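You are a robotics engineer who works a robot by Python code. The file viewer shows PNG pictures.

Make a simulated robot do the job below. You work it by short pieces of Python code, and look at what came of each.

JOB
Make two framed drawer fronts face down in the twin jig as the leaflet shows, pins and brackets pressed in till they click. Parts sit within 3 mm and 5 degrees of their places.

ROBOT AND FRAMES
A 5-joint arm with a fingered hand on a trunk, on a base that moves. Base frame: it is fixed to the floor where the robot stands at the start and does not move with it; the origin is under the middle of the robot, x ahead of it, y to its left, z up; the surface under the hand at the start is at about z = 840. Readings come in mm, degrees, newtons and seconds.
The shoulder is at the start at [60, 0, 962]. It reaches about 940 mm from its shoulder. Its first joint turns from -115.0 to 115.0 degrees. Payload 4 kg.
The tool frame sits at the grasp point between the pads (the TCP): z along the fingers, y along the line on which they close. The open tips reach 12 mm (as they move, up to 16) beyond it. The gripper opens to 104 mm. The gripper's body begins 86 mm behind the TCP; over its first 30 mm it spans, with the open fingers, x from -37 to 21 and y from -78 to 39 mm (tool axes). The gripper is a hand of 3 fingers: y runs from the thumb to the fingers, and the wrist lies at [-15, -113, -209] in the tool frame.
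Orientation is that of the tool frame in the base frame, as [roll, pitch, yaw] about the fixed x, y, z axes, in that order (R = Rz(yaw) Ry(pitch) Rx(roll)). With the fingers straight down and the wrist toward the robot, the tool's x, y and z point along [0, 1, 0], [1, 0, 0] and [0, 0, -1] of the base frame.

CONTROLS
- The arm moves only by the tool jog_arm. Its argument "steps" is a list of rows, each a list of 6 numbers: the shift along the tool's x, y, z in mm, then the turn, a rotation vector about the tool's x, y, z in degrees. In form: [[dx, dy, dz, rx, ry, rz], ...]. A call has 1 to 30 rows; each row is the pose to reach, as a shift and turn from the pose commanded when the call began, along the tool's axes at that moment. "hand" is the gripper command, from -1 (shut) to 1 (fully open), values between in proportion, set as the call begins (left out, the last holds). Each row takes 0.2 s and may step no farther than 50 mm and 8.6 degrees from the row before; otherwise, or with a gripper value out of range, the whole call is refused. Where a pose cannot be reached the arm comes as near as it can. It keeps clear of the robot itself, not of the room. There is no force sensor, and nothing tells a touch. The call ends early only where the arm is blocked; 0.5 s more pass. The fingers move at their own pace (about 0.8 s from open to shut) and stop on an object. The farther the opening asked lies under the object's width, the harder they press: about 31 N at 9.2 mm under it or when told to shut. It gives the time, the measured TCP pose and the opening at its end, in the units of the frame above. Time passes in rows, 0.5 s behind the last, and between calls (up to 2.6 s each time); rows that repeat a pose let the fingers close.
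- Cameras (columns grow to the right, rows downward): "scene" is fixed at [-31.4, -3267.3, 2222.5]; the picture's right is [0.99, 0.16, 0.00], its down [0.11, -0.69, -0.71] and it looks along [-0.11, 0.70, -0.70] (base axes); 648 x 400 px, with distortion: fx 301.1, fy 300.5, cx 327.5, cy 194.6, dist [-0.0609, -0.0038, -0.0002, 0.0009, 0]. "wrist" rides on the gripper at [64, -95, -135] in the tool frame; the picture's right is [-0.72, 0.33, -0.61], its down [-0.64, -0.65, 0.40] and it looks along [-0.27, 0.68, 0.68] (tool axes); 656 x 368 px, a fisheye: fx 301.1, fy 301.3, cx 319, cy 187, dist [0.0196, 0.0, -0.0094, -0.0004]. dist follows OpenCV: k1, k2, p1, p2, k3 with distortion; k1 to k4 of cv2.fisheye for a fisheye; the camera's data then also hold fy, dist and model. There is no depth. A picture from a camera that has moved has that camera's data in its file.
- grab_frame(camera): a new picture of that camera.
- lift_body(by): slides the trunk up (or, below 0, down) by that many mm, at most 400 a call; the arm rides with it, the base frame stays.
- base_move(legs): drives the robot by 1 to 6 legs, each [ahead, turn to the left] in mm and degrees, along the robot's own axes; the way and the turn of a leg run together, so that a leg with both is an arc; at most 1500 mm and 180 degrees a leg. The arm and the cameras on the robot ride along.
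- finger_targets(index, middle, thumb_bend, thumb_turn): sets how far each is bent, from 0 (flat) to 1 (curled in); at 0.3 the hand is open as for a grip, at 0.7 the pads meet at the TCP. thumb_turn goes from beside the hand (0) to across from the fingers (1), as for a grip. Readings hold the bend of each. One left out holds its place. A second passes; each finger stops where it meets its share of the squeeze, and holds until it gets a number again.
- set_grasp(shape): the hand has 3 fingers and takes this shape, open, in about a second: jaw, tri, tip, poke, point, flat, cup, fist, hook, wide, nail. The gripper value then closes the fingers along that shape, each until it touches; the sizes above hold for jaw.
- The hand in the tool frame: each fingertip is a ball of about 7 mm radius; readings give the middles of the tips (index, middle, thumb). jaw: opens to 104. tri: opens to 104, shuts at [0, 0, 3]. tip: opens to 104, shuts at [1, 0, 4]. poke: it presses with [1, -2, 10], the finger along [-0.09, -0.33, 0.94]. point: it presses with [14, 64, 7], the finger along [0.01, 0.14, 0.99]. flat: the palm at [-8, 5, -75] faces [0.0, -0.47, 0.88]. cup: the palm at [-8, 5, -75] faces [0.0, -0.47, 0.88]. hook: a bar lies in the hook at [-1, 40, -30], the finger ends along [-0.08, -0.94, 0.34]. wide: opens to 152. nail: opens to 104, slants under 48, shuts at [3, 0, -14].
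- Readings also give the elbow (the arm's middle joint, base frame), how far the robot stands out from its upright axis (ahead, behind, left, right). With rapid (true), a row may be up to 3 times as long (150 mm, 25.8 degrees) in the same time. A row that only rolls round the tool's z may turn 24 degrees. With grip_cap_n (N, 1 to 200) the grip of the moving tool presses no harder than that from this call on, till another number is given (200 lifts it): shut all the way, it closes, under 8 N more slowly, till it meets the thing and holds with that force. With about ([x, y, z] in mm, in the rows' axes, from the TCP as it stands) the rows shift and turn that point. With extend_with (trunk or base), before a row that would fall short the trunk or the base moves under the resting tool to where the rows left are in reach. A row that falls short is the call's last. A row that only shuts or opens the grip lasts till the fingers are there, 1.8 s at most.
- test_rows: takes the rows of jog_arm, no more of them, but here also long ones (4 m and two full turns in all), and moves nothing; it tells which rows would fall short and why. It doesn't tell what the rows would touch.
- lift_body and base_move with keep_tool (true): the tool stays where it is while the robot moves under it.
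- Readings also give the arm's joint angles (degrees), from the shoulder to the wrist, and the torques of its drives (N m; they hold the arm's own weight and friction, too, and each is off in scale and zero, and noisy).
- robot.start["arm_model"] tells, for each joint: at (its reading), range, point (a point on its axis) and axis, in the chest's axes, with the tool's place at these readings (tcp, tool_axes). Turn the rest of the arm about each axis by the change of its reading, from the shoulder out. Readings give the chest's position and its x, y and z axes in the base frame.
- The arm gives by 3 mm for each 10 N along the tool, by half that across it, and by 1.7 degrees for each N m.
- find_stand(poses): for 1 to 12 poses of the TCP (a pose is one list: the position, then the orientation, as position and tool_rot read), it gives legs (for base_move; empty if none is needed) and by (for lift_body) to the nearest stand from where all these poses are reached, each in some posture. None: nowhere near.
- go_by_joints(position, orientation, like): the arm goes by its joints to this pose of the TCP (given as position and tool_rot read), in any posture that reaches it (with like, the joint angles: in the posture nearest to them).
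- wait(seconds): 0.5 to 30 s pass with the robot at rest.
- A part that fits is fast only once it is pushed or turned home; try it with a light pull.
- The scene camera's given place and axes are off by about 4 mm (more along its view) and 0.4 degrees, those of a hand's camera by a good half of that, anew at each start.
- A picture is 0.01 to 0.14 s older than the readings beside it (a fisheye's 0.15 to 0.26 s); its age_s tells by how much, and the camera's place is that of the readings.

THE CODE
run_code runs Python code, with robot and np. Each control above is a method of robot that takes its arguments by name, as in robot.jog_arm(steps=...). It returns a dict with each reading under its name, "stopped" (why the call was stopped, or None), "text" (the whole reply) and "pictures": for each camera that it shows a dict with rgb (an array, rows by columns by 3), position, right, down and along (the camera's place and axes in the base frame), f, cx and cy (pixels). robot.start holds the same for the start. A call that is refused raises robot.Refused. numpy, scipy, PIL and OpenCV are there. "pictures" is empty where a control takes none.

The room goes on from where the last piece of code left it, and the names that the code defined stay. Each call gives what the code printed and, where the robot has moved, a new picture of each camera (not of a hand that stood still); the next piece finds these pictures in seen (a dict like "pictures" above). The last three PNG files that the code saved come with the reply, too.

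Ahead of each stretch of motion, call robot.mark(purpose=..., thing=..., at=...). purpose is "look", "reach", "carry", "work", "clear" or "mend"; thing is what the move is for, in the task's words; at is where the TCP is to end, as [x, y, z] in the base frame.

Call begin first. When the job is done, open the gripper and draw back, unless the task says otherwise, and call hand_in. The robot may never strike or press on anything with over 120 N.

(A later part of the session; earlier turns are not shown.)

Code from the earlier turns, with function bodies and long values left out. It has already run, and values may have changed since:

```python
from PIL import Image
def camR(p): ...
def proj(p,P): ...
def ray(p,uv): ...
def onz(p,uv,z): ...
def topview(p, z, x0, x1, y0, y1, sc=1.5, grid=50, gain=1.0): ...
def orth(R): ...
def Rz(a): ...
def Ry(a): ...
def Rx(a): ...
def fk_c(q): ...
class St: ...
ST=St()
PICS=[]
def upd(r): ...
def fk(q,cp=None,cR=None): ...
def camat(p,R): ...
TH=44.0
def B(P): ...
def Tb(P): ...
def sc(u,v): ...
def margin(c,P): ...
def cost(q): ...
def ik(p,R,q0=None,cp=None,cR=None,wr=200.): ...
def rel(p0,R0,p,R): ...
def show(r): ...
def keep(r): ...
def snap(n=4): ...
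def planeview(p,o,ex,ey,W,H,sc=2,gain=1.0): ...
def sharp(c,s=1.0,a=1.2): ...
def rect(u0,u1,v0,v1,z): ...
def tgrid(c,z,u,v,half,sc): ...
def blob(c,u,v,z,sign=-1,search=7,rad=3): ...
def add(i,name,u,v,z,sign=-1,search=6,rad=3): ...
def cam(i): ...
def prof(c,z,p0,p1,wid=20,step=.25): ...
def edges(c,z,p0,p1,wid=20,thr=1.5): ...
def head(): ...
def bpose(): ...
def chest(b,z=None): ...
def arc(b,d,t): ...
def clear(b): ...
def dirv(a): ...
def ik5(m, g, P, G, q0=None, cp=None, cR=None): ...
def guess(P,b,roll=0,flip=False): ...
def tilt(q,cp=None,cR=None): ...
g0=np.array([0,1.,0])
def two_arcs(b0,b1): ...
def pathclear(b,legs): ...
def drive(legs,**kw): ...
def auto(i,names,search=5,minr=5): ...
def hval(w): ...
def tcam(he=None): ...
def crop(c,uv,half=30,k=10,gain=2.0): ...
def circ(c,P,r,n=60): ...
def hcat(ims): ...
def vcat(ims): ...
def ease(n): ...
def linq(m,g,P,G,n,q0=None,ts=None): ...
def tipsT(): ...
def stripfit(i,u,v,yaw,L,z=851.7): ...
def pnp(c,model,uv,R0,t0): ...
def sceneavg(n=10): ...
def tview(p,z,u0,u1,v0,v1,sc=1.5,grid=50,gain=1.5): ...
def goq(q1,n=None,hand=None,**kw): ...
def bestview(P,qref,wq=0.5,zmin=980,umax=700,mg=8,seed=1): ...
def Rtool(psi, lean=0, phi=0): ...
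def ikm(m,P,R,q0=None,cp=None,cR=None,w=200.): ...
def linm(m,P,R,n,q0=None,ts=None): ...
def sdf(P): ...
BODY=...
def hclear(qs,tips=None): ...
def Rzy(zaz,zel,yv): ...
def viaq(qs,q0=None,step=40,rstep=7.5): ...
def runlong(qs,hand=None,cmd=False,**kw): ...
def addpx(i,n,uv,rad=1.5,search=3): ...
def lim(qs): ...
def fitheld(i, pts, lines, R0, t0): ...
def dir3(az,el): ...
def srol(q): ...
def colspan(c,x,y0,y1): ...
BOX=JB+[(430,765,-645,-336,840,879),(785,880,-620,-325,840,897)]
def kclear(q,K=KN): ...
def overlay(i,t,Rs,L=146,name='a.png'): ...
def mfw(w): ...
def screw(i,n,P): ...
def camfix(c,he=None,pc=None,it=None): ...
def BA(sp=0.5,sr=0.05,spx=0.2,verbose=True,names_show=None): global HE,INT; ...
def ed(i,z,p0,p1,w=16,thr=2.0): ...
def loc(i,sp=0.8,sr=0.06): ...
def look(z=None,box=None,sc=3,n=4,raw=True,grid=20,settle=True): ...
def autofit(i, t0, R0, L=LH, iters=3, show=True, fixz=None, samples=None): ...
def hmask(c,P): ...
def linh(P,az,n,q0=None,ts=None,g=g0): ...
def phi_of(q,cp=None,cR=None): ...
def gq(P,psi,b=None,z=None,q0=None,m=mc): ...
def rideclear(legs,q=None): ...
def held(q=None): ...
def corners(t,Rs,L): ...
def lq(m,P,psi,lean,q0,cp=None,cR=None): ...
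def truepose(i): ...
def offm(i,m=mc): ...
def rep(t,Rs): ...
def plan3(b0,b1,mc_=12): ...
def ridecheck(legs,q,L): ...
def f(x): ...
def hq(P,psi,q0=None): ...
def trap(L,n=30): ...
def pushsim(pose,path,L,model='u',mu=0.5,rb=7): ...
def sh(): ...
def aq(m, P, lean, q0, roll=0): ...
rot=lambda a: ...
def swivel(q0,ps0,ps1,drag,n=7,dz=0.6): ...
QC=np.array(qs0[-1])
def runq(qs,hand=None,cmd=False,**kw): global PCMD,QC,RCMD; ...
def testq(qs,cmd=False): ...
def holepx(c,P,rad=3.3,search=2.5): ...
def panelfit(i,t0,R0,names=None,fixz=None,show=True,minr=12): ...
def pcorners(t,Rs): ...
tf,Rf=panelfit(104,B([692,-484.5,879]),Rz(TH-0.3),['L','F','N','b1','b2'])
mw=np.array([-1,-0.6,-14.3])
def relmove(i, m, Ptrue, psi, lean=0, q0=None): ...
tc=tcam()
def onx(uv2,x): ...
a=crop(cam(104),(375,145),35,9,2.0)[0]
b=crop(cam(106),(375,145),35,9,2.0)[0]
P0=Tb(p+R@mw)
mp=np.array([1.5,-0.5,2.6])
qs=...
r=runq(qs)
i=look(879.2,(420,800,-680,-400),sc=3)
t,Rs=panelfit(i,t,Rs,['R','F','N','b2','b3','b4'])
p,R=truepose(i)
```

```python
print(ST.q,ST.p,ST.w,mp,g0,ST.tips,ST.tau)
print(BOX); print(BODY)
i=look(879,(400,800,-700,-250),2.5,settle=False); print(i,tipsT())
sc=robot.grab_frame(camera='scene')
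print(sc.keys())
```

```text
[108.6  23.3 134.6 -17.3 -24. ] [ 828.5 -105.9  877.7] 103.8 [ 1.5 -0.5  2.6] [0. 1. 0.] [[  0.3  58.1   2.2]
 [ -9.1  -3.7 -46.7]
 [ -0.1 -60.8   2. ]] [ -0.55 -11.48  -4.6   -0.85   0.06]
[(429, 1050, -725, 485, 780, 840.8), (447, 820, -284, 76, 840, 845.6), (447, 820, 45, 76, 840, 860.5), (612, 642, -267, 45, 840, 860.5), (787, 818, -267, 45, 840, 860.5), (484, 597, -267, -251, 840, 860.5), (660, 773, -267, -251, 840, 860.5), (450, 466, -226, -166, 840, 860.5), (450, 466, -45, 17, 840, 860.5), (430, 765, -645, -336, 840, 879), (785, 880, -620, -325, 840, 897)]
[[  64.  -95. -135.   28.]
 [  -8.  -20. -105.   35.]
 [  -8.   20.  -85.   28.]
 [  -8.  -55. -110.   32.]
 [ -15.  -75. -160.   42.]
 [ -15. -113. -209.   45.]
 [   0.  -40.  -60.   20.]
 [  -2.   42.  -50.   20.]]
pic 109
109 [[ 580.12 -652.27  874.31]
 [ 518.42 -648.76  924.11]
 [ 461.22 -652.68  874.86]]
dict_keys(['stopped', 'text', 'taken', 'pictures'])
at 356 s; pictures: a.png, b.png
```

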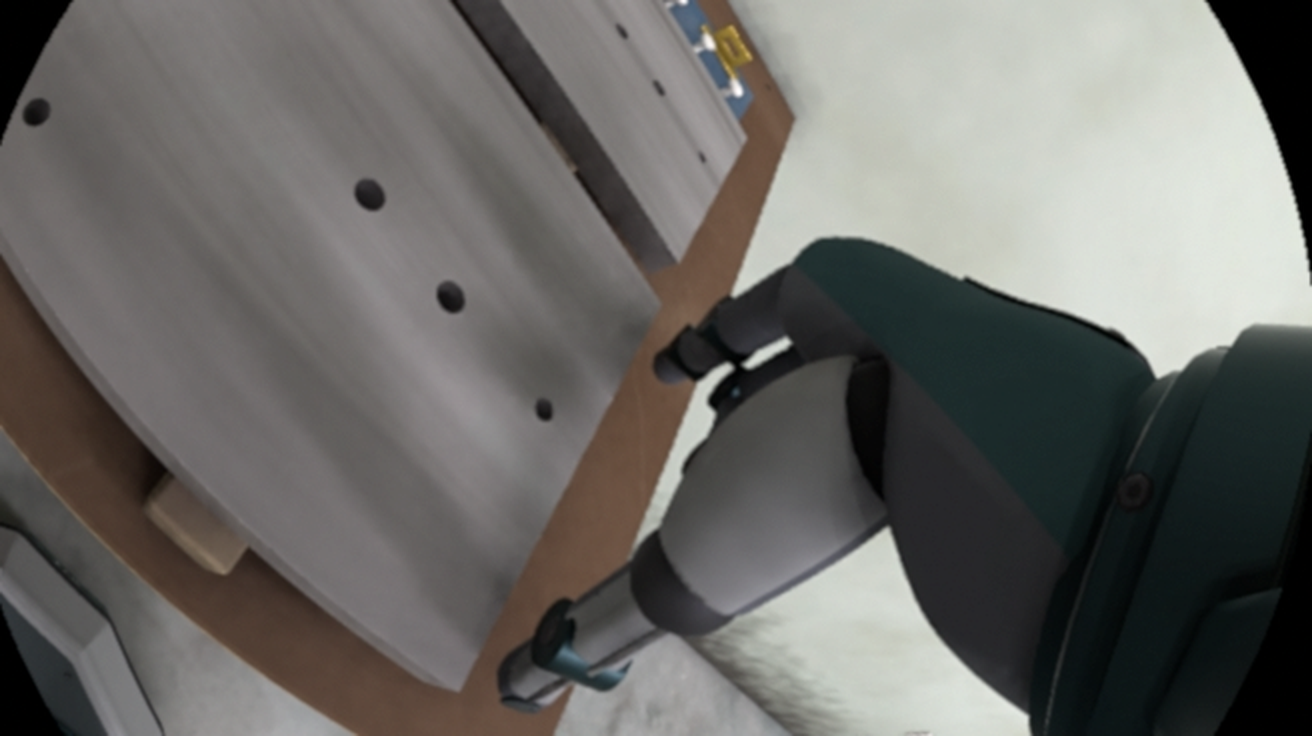

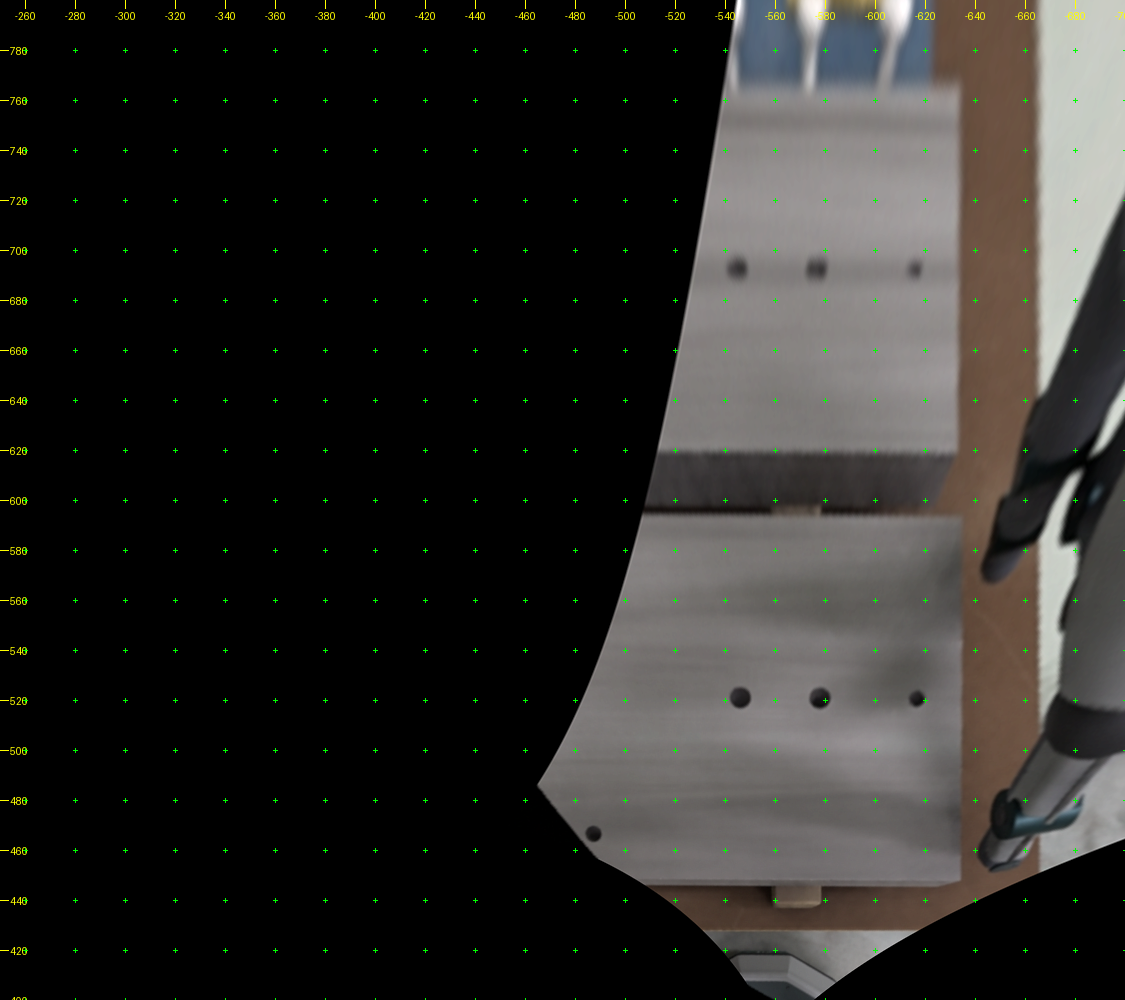

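```python
mp=(ST.tips[0]+ST.tips[2])/2; print(mp)
p,R=truepose(109); print(Tb(p+ST.tips@R.T))
t,Rs=panelfit(109,t,Rs,fixz=879.2)
def pushpath(way,q0,step=14):
    way=np.array(way,float); s=np.r_[0,np.cumsum(np.linalg.norm(np.diff(way[:,:3],axis=0),axis=1))]
    n=max(2,int(np.ceil(s[-1]/step))+1); w=np.ones(n); w[0]=w[-1]=.5; tt=np.cumsum(w)/w.sum()*s[-1]
    W=np.array([np.interp(tt,s,way[:,k]) for k in range(way.shape[1])]).T
    qs=[];q=q0
    for x in W:
        q,e,ph=gq(x[:3],x[3],q0=q,m=mp); assert e<.3,e; qs.append(q)
    print('phi end',ph)
    return qs,W
P0=tipsT()[[0,2]].mean(0)
qs,W=pushpath([[*P0,0],[521,-642,872.8,0],[541.5,-540,872.8,0]],ST.q,10)
for q,x in zip(qs,W): print(x,q)
q2,W2=pushpath([[541.5,-540,872.8,0],[541.5,-380,872.5,0],[541.5,-258,870,0]],qs[-1],20)
for q,x in zip(q2,W2): print(x,q)
```

```text
[ 0.1  -1.35  2.1 ]
[[ 579.87 -652.83  876.3 ]
 [ 518.04 -649.11  925.93]
 [ 460.97 -652.88  876.52]]
panel [ 521.56 -487.44  878.2 ] yaw -0.29 far-up 0.02 left-up 0.03 ['R', 'N', 'b3', 'b4'] [-0.  -0.  -0.6 -0.1  0.1  0.1  0.3 -0. ]
phi end 4.476899850360376
[ 520.82 -647.76  873.78    0.  ] [108.09  23.31 134.83 -17.52 -23.3 ]
[ 521.73 -638.37  872.8     0.  ] [107.05  23.29 135.02 -17.4  -21.95]
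[ 523.61 -629.    872.8     0.  ] [105.97  23.2  135.01 -17.04 -20.55]
[ 525.5  -619.63  872.8     0.  ] [104.88  23.13 134.98 -16.7  -19.16]
[ 527.38 -610.26  872.8     0.  ] [103.79  23.09 134.93 -16.38 -17.77]
[ 529.26 -600.89  872.8     0.  ] [102.7   23.06 134.86 -16.08 -16.38]
[ 531.14 -591.53  872.8     0.  ] [101.6   23.05 134.77 -15.79 -14.99]
[ 533.03 -582.16  872.8     0.  ] [100.51  23.07 134.66 -15.51 -13.6 ]
[ 534.91 -572.79  872.8     0.  ] [ 99.42  23.1  134.52 -15.26 -12.22]
[ 536.79 -563.42  872.8     0.  ] [ 98.32  23.15 134.36 -15.01 -10.84]
[ 538.68 -554.05  872.8     0.  ] [ 97.23  23.23 134.17 -14.78  -9.47]
[ 540.56 -544.68  872.8     0.  ] [ 96.14  23.32 133.96 -14.57  -8.09]
[ 541.5 -540.   872.8    0. ] [ 95.6   23.38 133.85 -14.47  -7.41]
phi end -20.490379727073407
[ 541.5  -530.6   872.78    0.  ] [ 94.53  23.32 133.96 -14.45  -6.07]
[ 541.5  -511.8   872.75    0.  ] [ 92.38  23.27 134.12 -14.45  -3.37]
[ 541.5  -493.    872.71    0.  ] [ 90.22  23.3  134.19 -14.49  -0.67]
[ 541.5  -474.19  872.68    0.  ] [ 88.05  23.4  134.16 -14.58   2.04]
[ 541.5  -455.39  872.64    0.  ] [ 85.89  23.57 134.04 -14.71   4.75]
[ 541.5  -436.59  872.61    0.  ] [ 83.74  23.82 133.82 -14.89   7.45]
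[ 541.5  -417.79  872.57    0.  ] [ 81.61  24.15 133.52 -15.11  10.13]
[ 541.5  -398.99  872.54    0.  ] [ 79.5   24.54 133.12 -15.37  12.8 ]
[ 541.5  -380.19  872.5     0.  ] [ 77.41  25.01 132.63 -15.67  15.44]
[ 541.5  -361.39  872.12    0.  ] [ 75.35  25.61 132.05 -16.07  18.06]
[ 541.5  -342.59  871.73    0.  ] [ 73.33  26.28 131.37 -16.5   20.64]
[ 541.5  -323.79  871.35    0.  ] [ 71.35  27.01 130.61 -16.97  23.2 ]
[ 541.5  -304.99  870.96    0.  ] [ 69.41  27.81 129.76 -17.48  25.71]
[ 541.5  -286.2   870.58    0.  ] [ 67.52  28.67 128.82 -18.02  28.19]
[ 541.5  -267.4   870.19    0.  ] [ 65.68  29.59 127.79 -18.6   30.63]
[ 541.5 -258.   870.     0. ] [ 64.77  30.08 127.24 -18.9   31.83]
at 356 s; pictures: none, as the robot has not moved
```

```python
robot.mark(purpose='carry',thing='near panel',at=[float(x) for x in B([541.5,-535,872.3])])
qs,W=pushpath([[*P0,0],[521,-642,872.3,0],[541.5,-535,872.3,0]],ST.q,10)
r=runq(qs)
i=look(879,(400,800,-650,-200),2.5)
print(tipsT()); p,R=truepose(i); print(Tb(p+ST.tips@R.T))
t1,R1=panelfit(i,B([541,-381,879.2]),Rs)
```

```text
phi end 4.042927207766026
t 359.0 stop None T [ 542.35 -534.17  874.8 ] rpy [-180.0, 4.2, 134.4] w 86.9 q [ 95.   23.5 134.  -14.9  -7. ] tau [ -1.85 -11.06  -4.47  -0.85   0.21] base [ 457.2 -342.   133.6] cz 1100.5
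   off target [ 0.25 -0.18 -0.35] [-0.03  0.07  0.09 -0.36 -0.3 ]
pic 110
[[ 600.37 -533.62  871.47]
 [ 538.53 -539.75  920.82]
 [ 487.16 -532.5   872.57]]
[[ 600.78 -534.07  874.42]
 [ 538.79 -540.06  923.61]
 [ 487.58 -532.51  875.24]]
panel [ 537.33 -376.83  879.57] yaw -0.88 far-up 0.22 left-up -0.71 ['R', 'F', 'N', 'b3', 'b4'] [-0.1  0.1 -0.   0.  -0.   0.   0.  -0.   0.  -0.1]
at 361 s; pictures: scene, wrist, a.png, b.png
```

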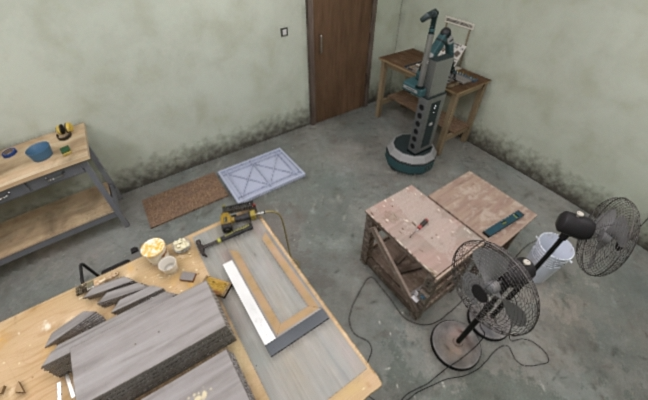

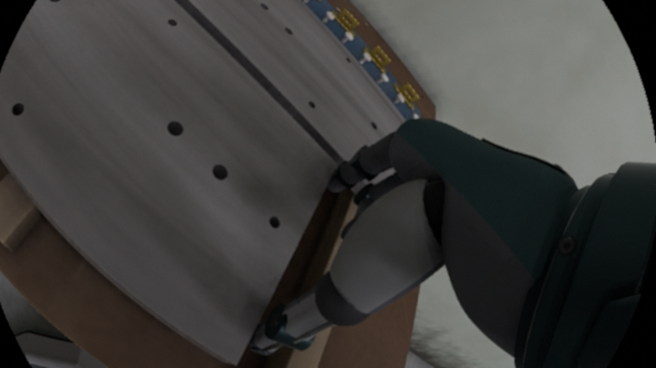

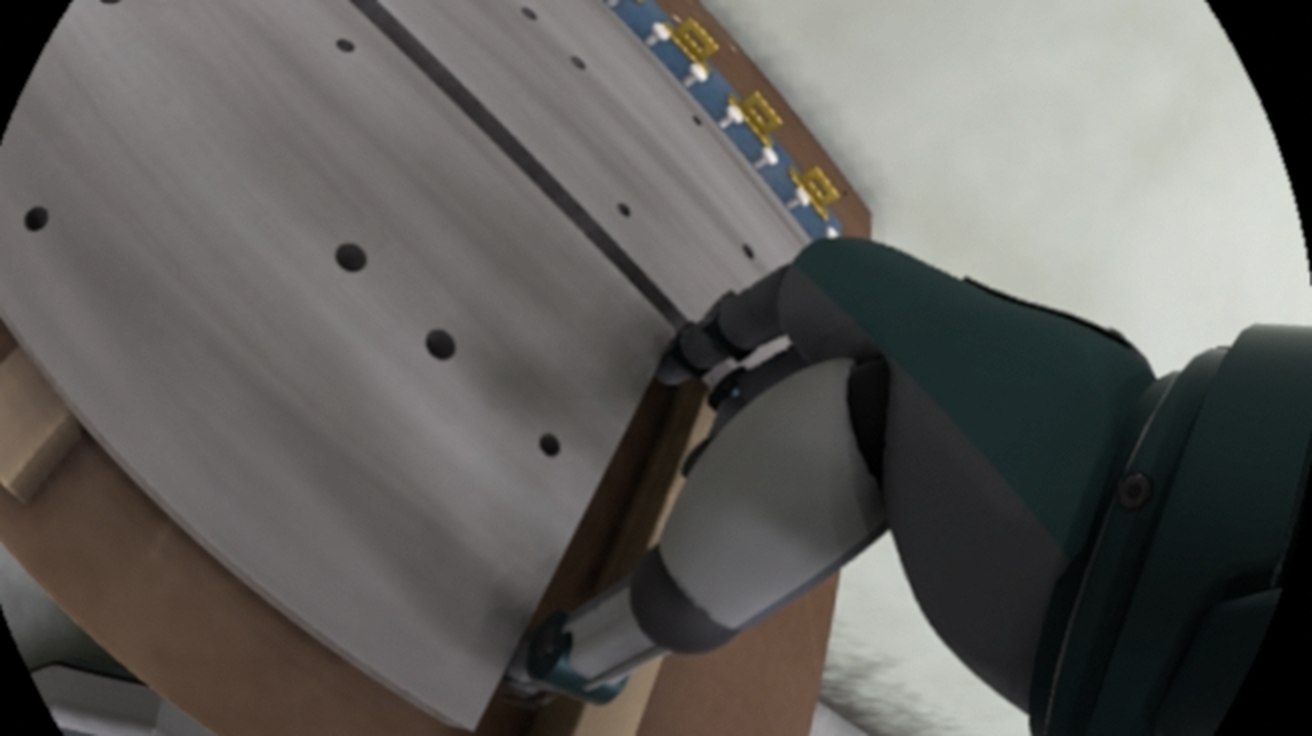

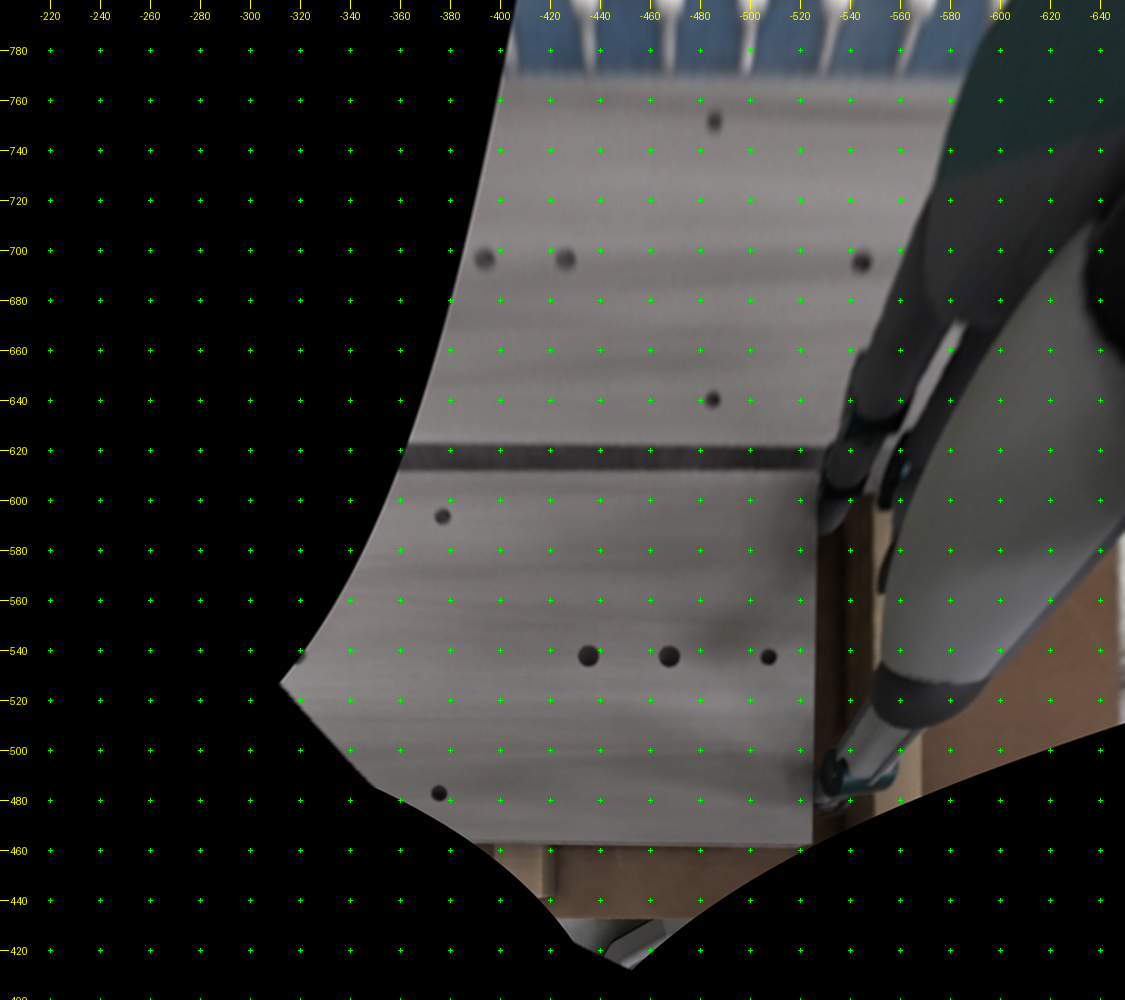

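```python
print(ST.tips, r['text'])
print(Tb(tf))
for k in (109,110):
    _=panelfit(k,tf,Rf,fixz=879.2,minr=6)
    _=panelfit(k,tf,Rf,minr=6)
c=PICS[110]; Image.fromarray(np.clip(c['rgb']*2.,0,255).astype(np.uint8)).crop((200,270,360,368)).resize((1280,784),Image.LANCZOS).save('a.png')
```

```text
[[  0.3  58.1   2.2]
 [ -9.1  -3.7 -46.7]
 [  1.9 -55.1   0.8]] clock: 359.0
position: [761.2, -7.5, 874.8]
tool_rot: [-180.0, 4.2, 134.4]
gripper_width: 86.9
shape: tip
bend: [0.31, 0.93, 0.38, 0.98]
fingertips: [[0.3, 58.1, 2.2], [-9.1, -3.7, -46.7], [1.9, -55.1, 0.8]]
joint angles: [95.0, 23.5, 0.0, 134.0, 0.0, -14.9, -7.0]
joint torques: [-1.85, -11.06, -0.42, -4.47, 0.12, -0.85, 0.21]
elbow: [547.3, -195.4, 1397.2]
joints allow a turn about the tool's z of: [0.0, 0.0]
trunk travel left (down, up): [-615.0, 375.0]
robot x, y, heading: [457.2, -342.0, 133.6]
stands out: [286.0, 286.0, 326.0, 520.0]
chest position: [456.5, -342.9, 1100.5]
chest axes: [[-0.6906, 0.7232, 0.0002], [-0.7232, -0.6906, 0.0001], [0.0002, -0.0001, 1.0]]
[ 693.02 -484.92  879.04]
panel [ 692.67 -486.09  879.18] yaw -0.43 far-up 0.00 left-up 0.01 ['R', 'b3', 'b4'] [ 0.   0.  -0.1 -0.2  0.2  0.1]
panel [ 695.2  -486.2   877.98] yaw -1.29 far-up 0.17 left-up -0.40 ['R', 'b3', 'b4'] [-0.  -0.  -0.1 -0.1  0.1  0.1]
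panel [ 694.89 -485.73  879.25] yaw -0.41 far-up 0.03 left-up 0.03 ['F', 'N', 'b1', 'b2', 'b3'] [ 0.   0.4  0.1 -0.1 -0.   0.1 -0.1  0.1 -0.1 -0.1]
panel [ 694.86 -485.71  879.33] yaw -0.32 far-up 0.20 left-up 0.10 ['F', 'N', 'b1', 'b2', 'b3'] [ 0.1  0.2  0.   0.  -0.  -0.1 -0.1  0.  -0.1 -0.2]
at 361 s; pictures: a.png
```

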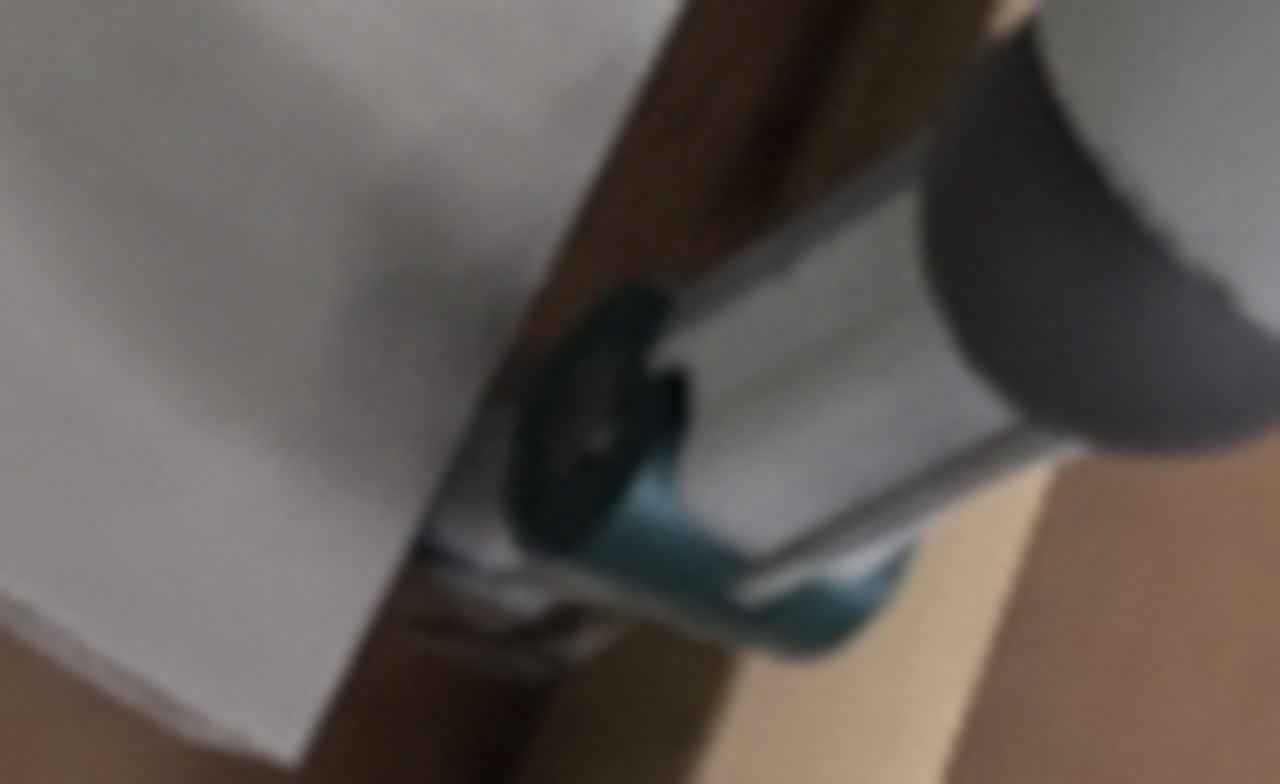

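```python
robot.mark(purpose='carry',thing='near panel',at=[float(x) for x in B([545.5,-510,872.5])])
p,R=fk(QC); Pc=Tb(p+R@mp); print(Pc)
qs,W=pushpath([[*Pc,0],[543,-532,872.5,-0.6],[545.5,-510,872.5,-0.2]],QC,5)
r=runq(qs,cmd=True)
i=look(879,(400,800,-600,-150),2.5)
print(ST.tips,tipsT()); p,R=truepose(i); print(Tb(p+ST.tips@R.T))
t1,R1=panelfit(i,B([541,-353,879.2]),R1); _=panelfit(i,tf,Rf,fixz=879.2,minr=6)
```

```text
[ 541.56 -535.05  872.29]
phi end 1.7145243206037697
t 363.5 stop None T [ 550.59 -515.71  877.5 ] rpy [179.7, 1.6, 133.5] w 91.3 q [ 92.5  23.9 132.9 -14.3  -3. ] tau [-15.71  -9.09   0.39   1.23   1.08] base [ 457.4 -342.2  133.5] cz 1100.4
   off target [ 4.46 -5.91  0.81] [ 0.34  0.22 -0.49 -0.18 -0.14]
pic 111
[[ -2.9  58.4   2.4]
 [ -9.1  -3.7 -46.7]
 [ -9.8 -56.8   1. ]] [[ 609.94 -521.03  874.67]
 [ 546.99 -524.88  922.93]
 [ 494.63 -525.93  874.43]]
[[ 609.67 -523.21  877.88]
 [ 546.72 -526.48  926.17]
 [ 494.32 -527.06  877.69]]
code10:15: RuntimeWarning: invalid value encountered in scalar divide
  uu=(w.sum(1)@U)/w.sum(); vv=(w.sum(0)@V)/w.sum()
panel [ 533.08 -348.5   878.39] yaw -0.07 far-up 0.21 left-up -0.84 ['b2'] [ 0. -0.]
panel [ 695.27 -485.28  879.36] yaw -0.20 far-up 0.01 left-up 0.01 ['F', 'N', 'b1', 'b2', 'b3'] [ 0.   0.2  0.   0.   0.   0.1 -0.   0.  -1.3 -1.6]
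at 365 s; pictures: scene, wrist, a.png, b.png
```

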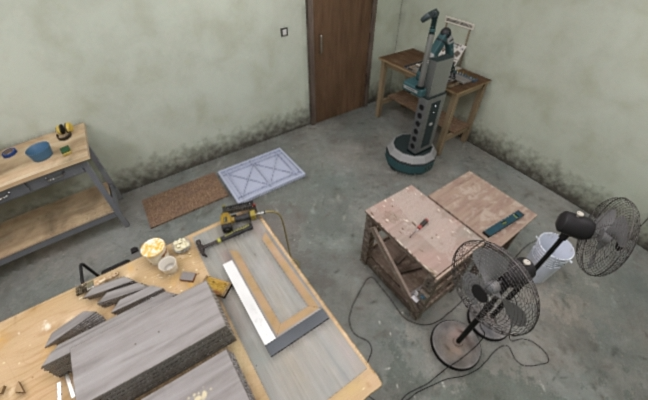

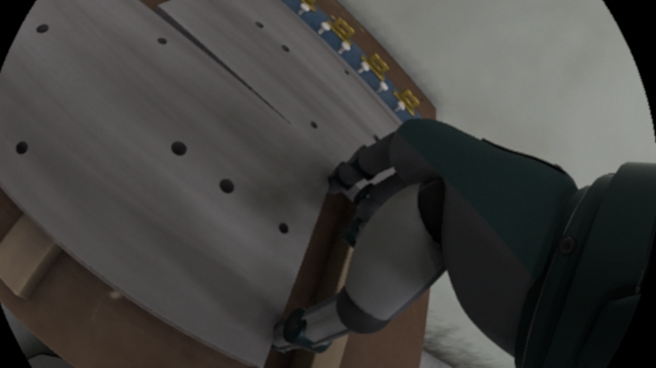

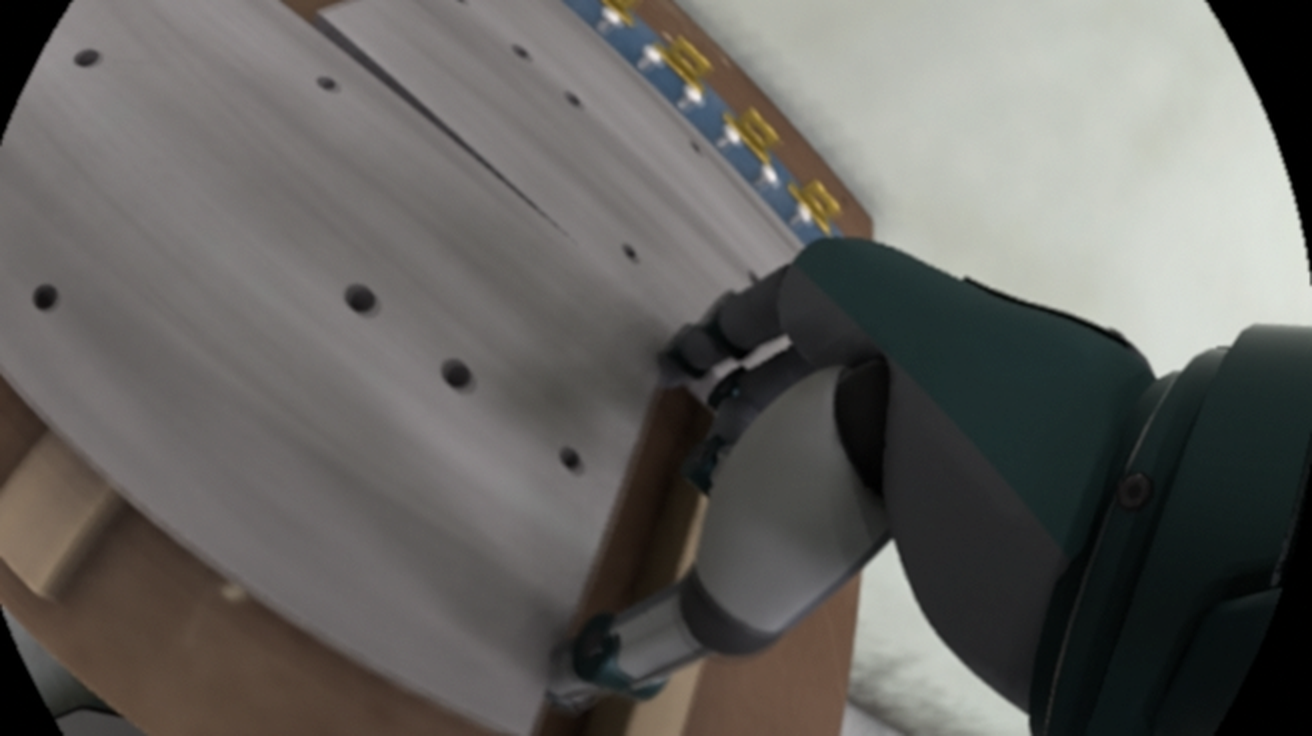

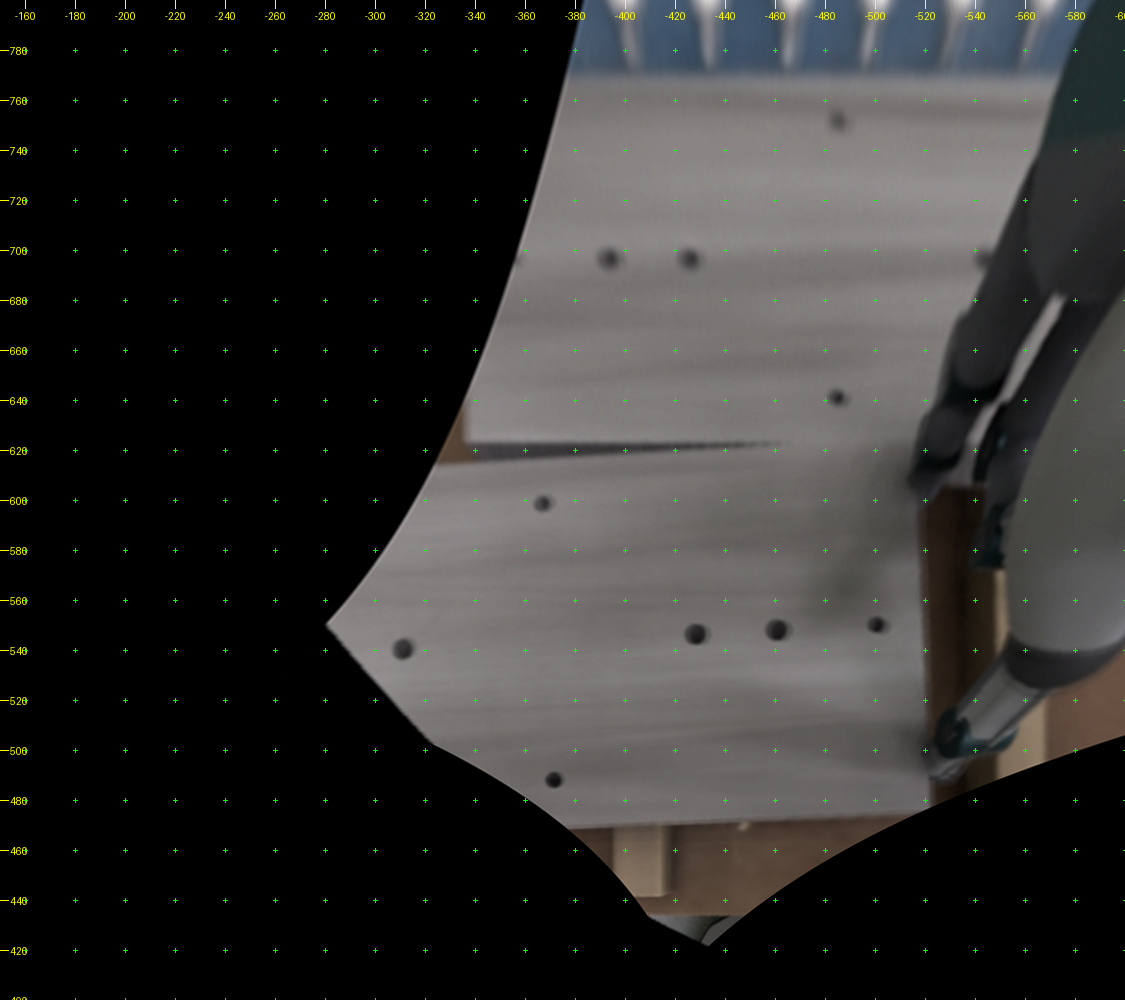

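```python
robot.mark(purpose='mend',thing='near panel',at=[float(x) for x in B([547,-531,881])])
q1=lq(mp,[547,-529,873.5],2,0,QC); q2=lq(mp,[546,-531,881],3,-6.3,q1)
print(q1,q2)
r=runq(viaq([q1,q2],QC,step=8,rstep=3),cmd=True)
i=look(879,(400,800,-600,-150),2.5)
print(ST.tips,tipsT()); p,R=truepose(i); print(Tb(p+ST.tips@R.T))
t1,R1=panelfit(i,B([543.3,-369.5,879.]),Rz(TH+2.9)); _=panelfit(i,tf,Rf,fixz=879.2,minr=6)
```

```text
[ 93.89  23.59 133.09 -13.99  -7.79] [ 94.03  22.49 137.47 -23.71  -9.19]
t 367.6 stop None T [ 546.75 -530.91  884.5 ] rpy [173.6, 6.6, 136.3] w 100.0 q [ 94.3  22.6 137.2 -23.6  -9.5] tau [ -0.38 -11.35  -4.31  -0.99   0.02] base [ 457.2 -342.   133.6] cz 1101.3
   off target [ 0.26 -0.17  1.32] [ 0.27  0.11 -0.27  0.11 -0.31]
pic 112
[[ -0.2  58.3   1.9]
 [ -9.1  -3.7 -46.7]
 [ -0.3 -60.2   2.4]] [[ 604.19 -527.5   888.28]
 [ 537.52 -534.36  930.63]
 [ 486.6  -533.86  875.07]]
[[ 605.7  -527.91  890.82]
 [ 538.89 -534.62  932.97]
 [ 488.13 -533.95  877.25]]
panel [ 542.91 -370.45  879.34] yaw 2.29 far-up 0.25 left-up -0.93 ['R', 'F', 'N', 'b3', 'b4'] [ 0.   0.2 -0.1 -0.1  0.1  0.  -0.1 -0.   0.  -0. ]
panel [ 695.85 -485.52  879.31] yaw -0.21 far-up -0.00 left-up 0.09 ['F', 'N', 'b1', 'b2', 'b3', 'b4'] [ 0.   0.5 -0.1 -0.  -0.   0.1 -0.   0.1 -0.4 -4.8  0.2 -0.1]
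at 369 s; pictures: scene, wrist, a.png, b.png
```

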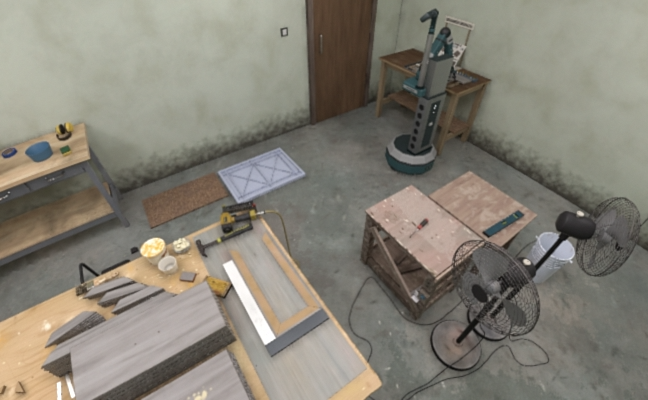

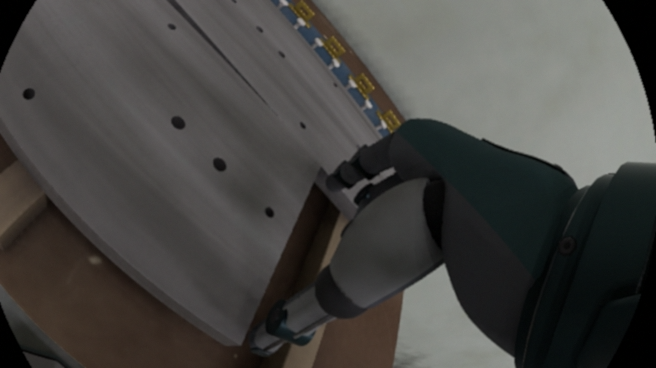

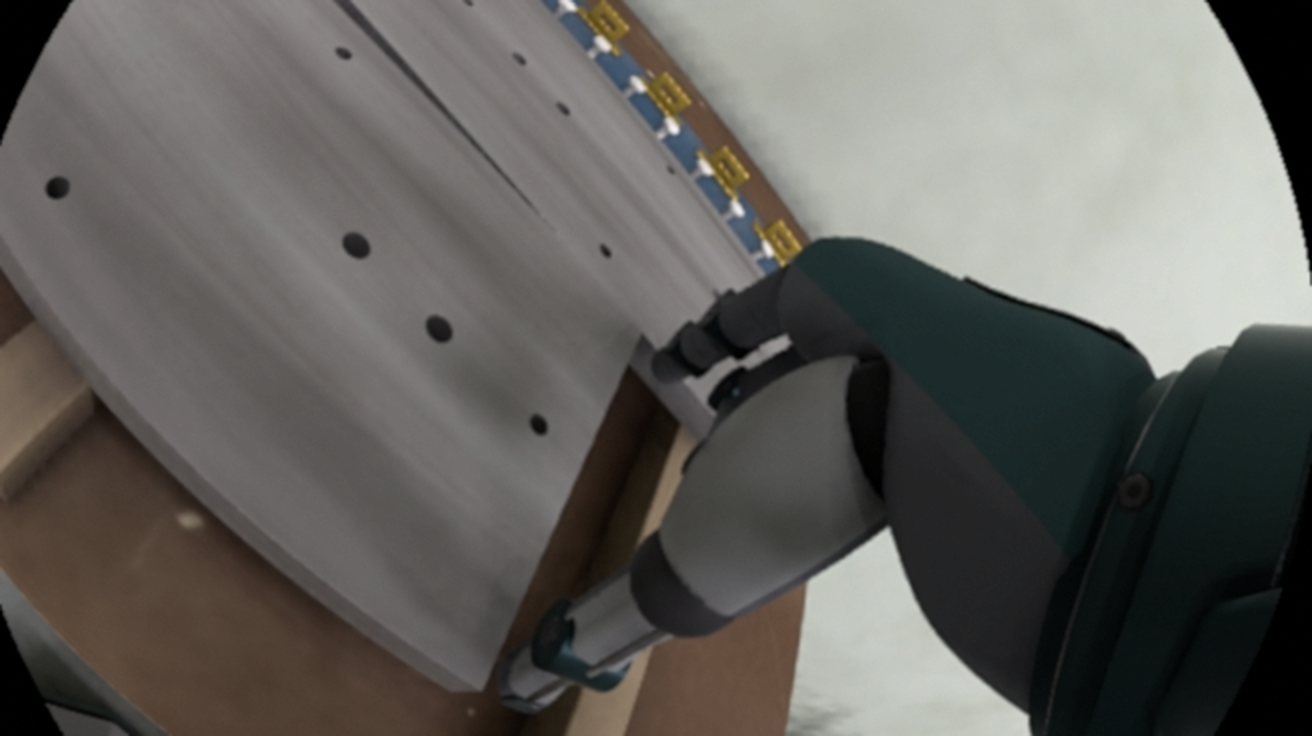

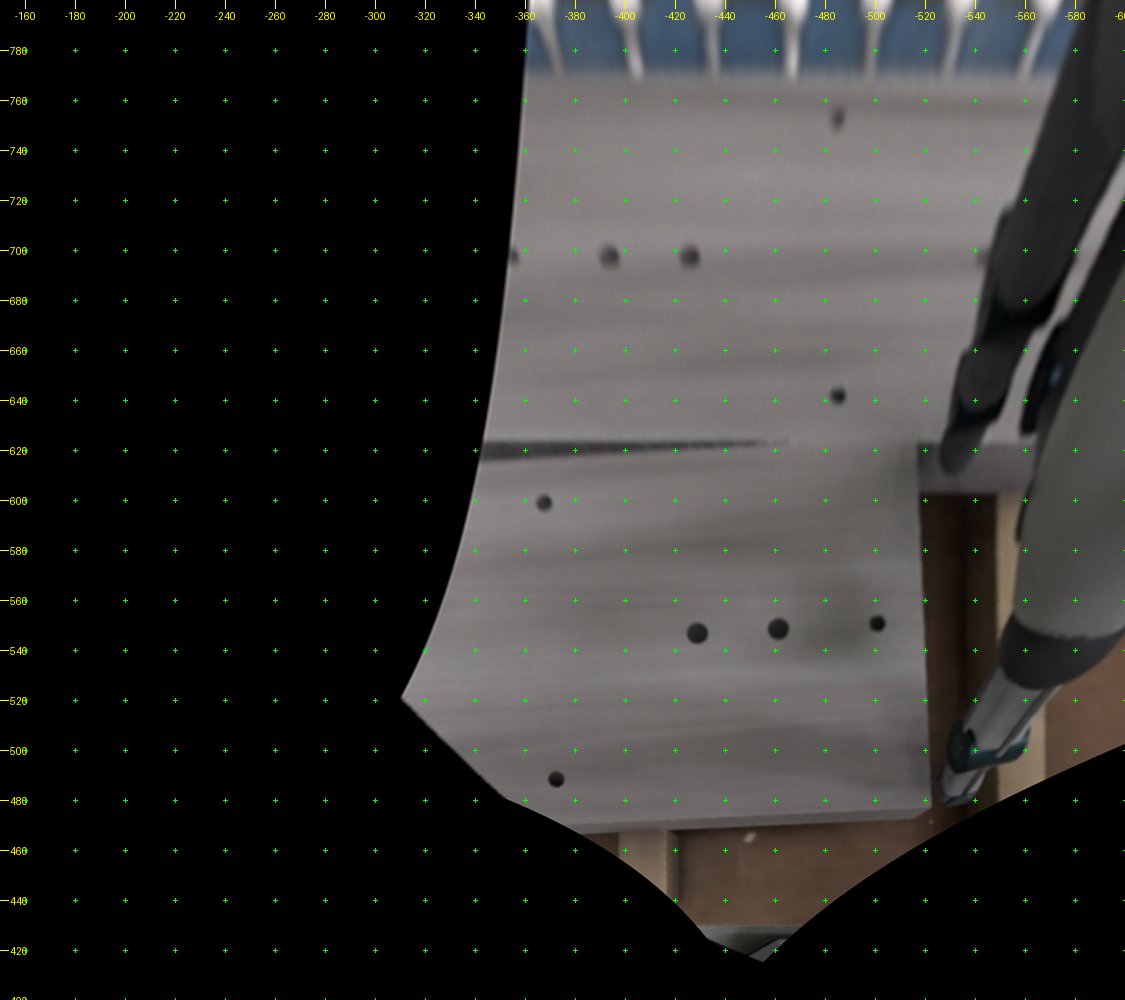

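```python
robot.mark(purpose='mend',thing='near panel',at=[float(x) for x in B([542,-497,881])])
qc=relmove(112,mp,[547.3,-520,884],9.5,-6.6)
qd=relmove(112,mp,[547.3,-519.7,880.8],9.5,-4.9,qc)
qe=relmove(112,mp,[543,-511,880.8],6.3,-4.9,qd)
qf=relmove(112,mp,[542,-497,880.8],5.9,-4.9,qe)
qs=viaq([qc,qd],step=6,rstep=2.5)+viaq([qe,qf],qd,step=4,rstep=1)
print(len(qs))
r=runq(qs)
i=look(879,(400,800,-600,-150),2.5)
print(ST.tips,tipsT()); p,R=truepose(i); print(Tb(p+ST.tips@R.T))
t1,R1=panelfit(i,B([544,-349,879.5]),Rz(TH)); _=panelfit(i,tf,Rf,fixz=879.2,minr=6)
```

```text
14
t 373.3 stop None T [ 542.42 -493.64  882.1 ] rpy [175.0, 5.3, 139.7] w 97.6 q [ 90.   22.4 137.4 -21.9  -7.9] tau [ 0.05 -9.51 -3.94 -0.74  0.06] base [ 457.1 -341.8  133.6] cz 1100.9
   off target [-0.24  2.16  0.43] [-0.1  -0.16  0.1   0.    0.19]
pic 113
[[ -0.2  58.3   1.9]
 [ -9.1  -3.7 -46.7]
 [ -0.3 -58.7   2. ]] [[ 599.5  -490.4   884.07]
 [ 534.39 -501.52  927.92]
 [ 483.55 -502.5   874.18]]
[[ 600.71 -490.35  886.03]
 [ 535.55 -501.44  929.8 ]
 [ 484.77 -502.42  876.  ]]
Traceback (most recent call last):
  File "code176", line 11, in <module>
    t1,R1=panelfit(i,B([544,-349,879.5]),Rz(TH)); _=panelfit(i,tf,Rf,fixz=879.2,minr=6)
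          ~~~~~~~~^^^^^^^^^^^^^^^^^^^^^^^^^^^^^^
  File "code163", line 23, in panelfit
    r=least_squares(f,np.zeros(6),loss='soft_l1',x_scale=[1,1,1,.01,.01,.01]); t=t+r.x[:3]; Rs=Rot.from_rotvec(r.x[3:]).as_matrix()@Rs
  File "code163", line 20, in f
    r=list(np.concatenate([(proj(c,tt+R@m)-uv)/.15 for n,m,uv in obs]))+list((tt-t0)/5)+list(Rot.from_matrix(R@R0.T).as_rotvec()/np.radians(2))
           ~~~~~~~~~~~~~~^^^^^^^^^^^^^^^^^^^^^^^^^^^^^^^^^^^^^^^^^^^^^
ValueError: need at least one array to concatenate
at 375 s; pictures: scene, wrist, a.png, b.png
```

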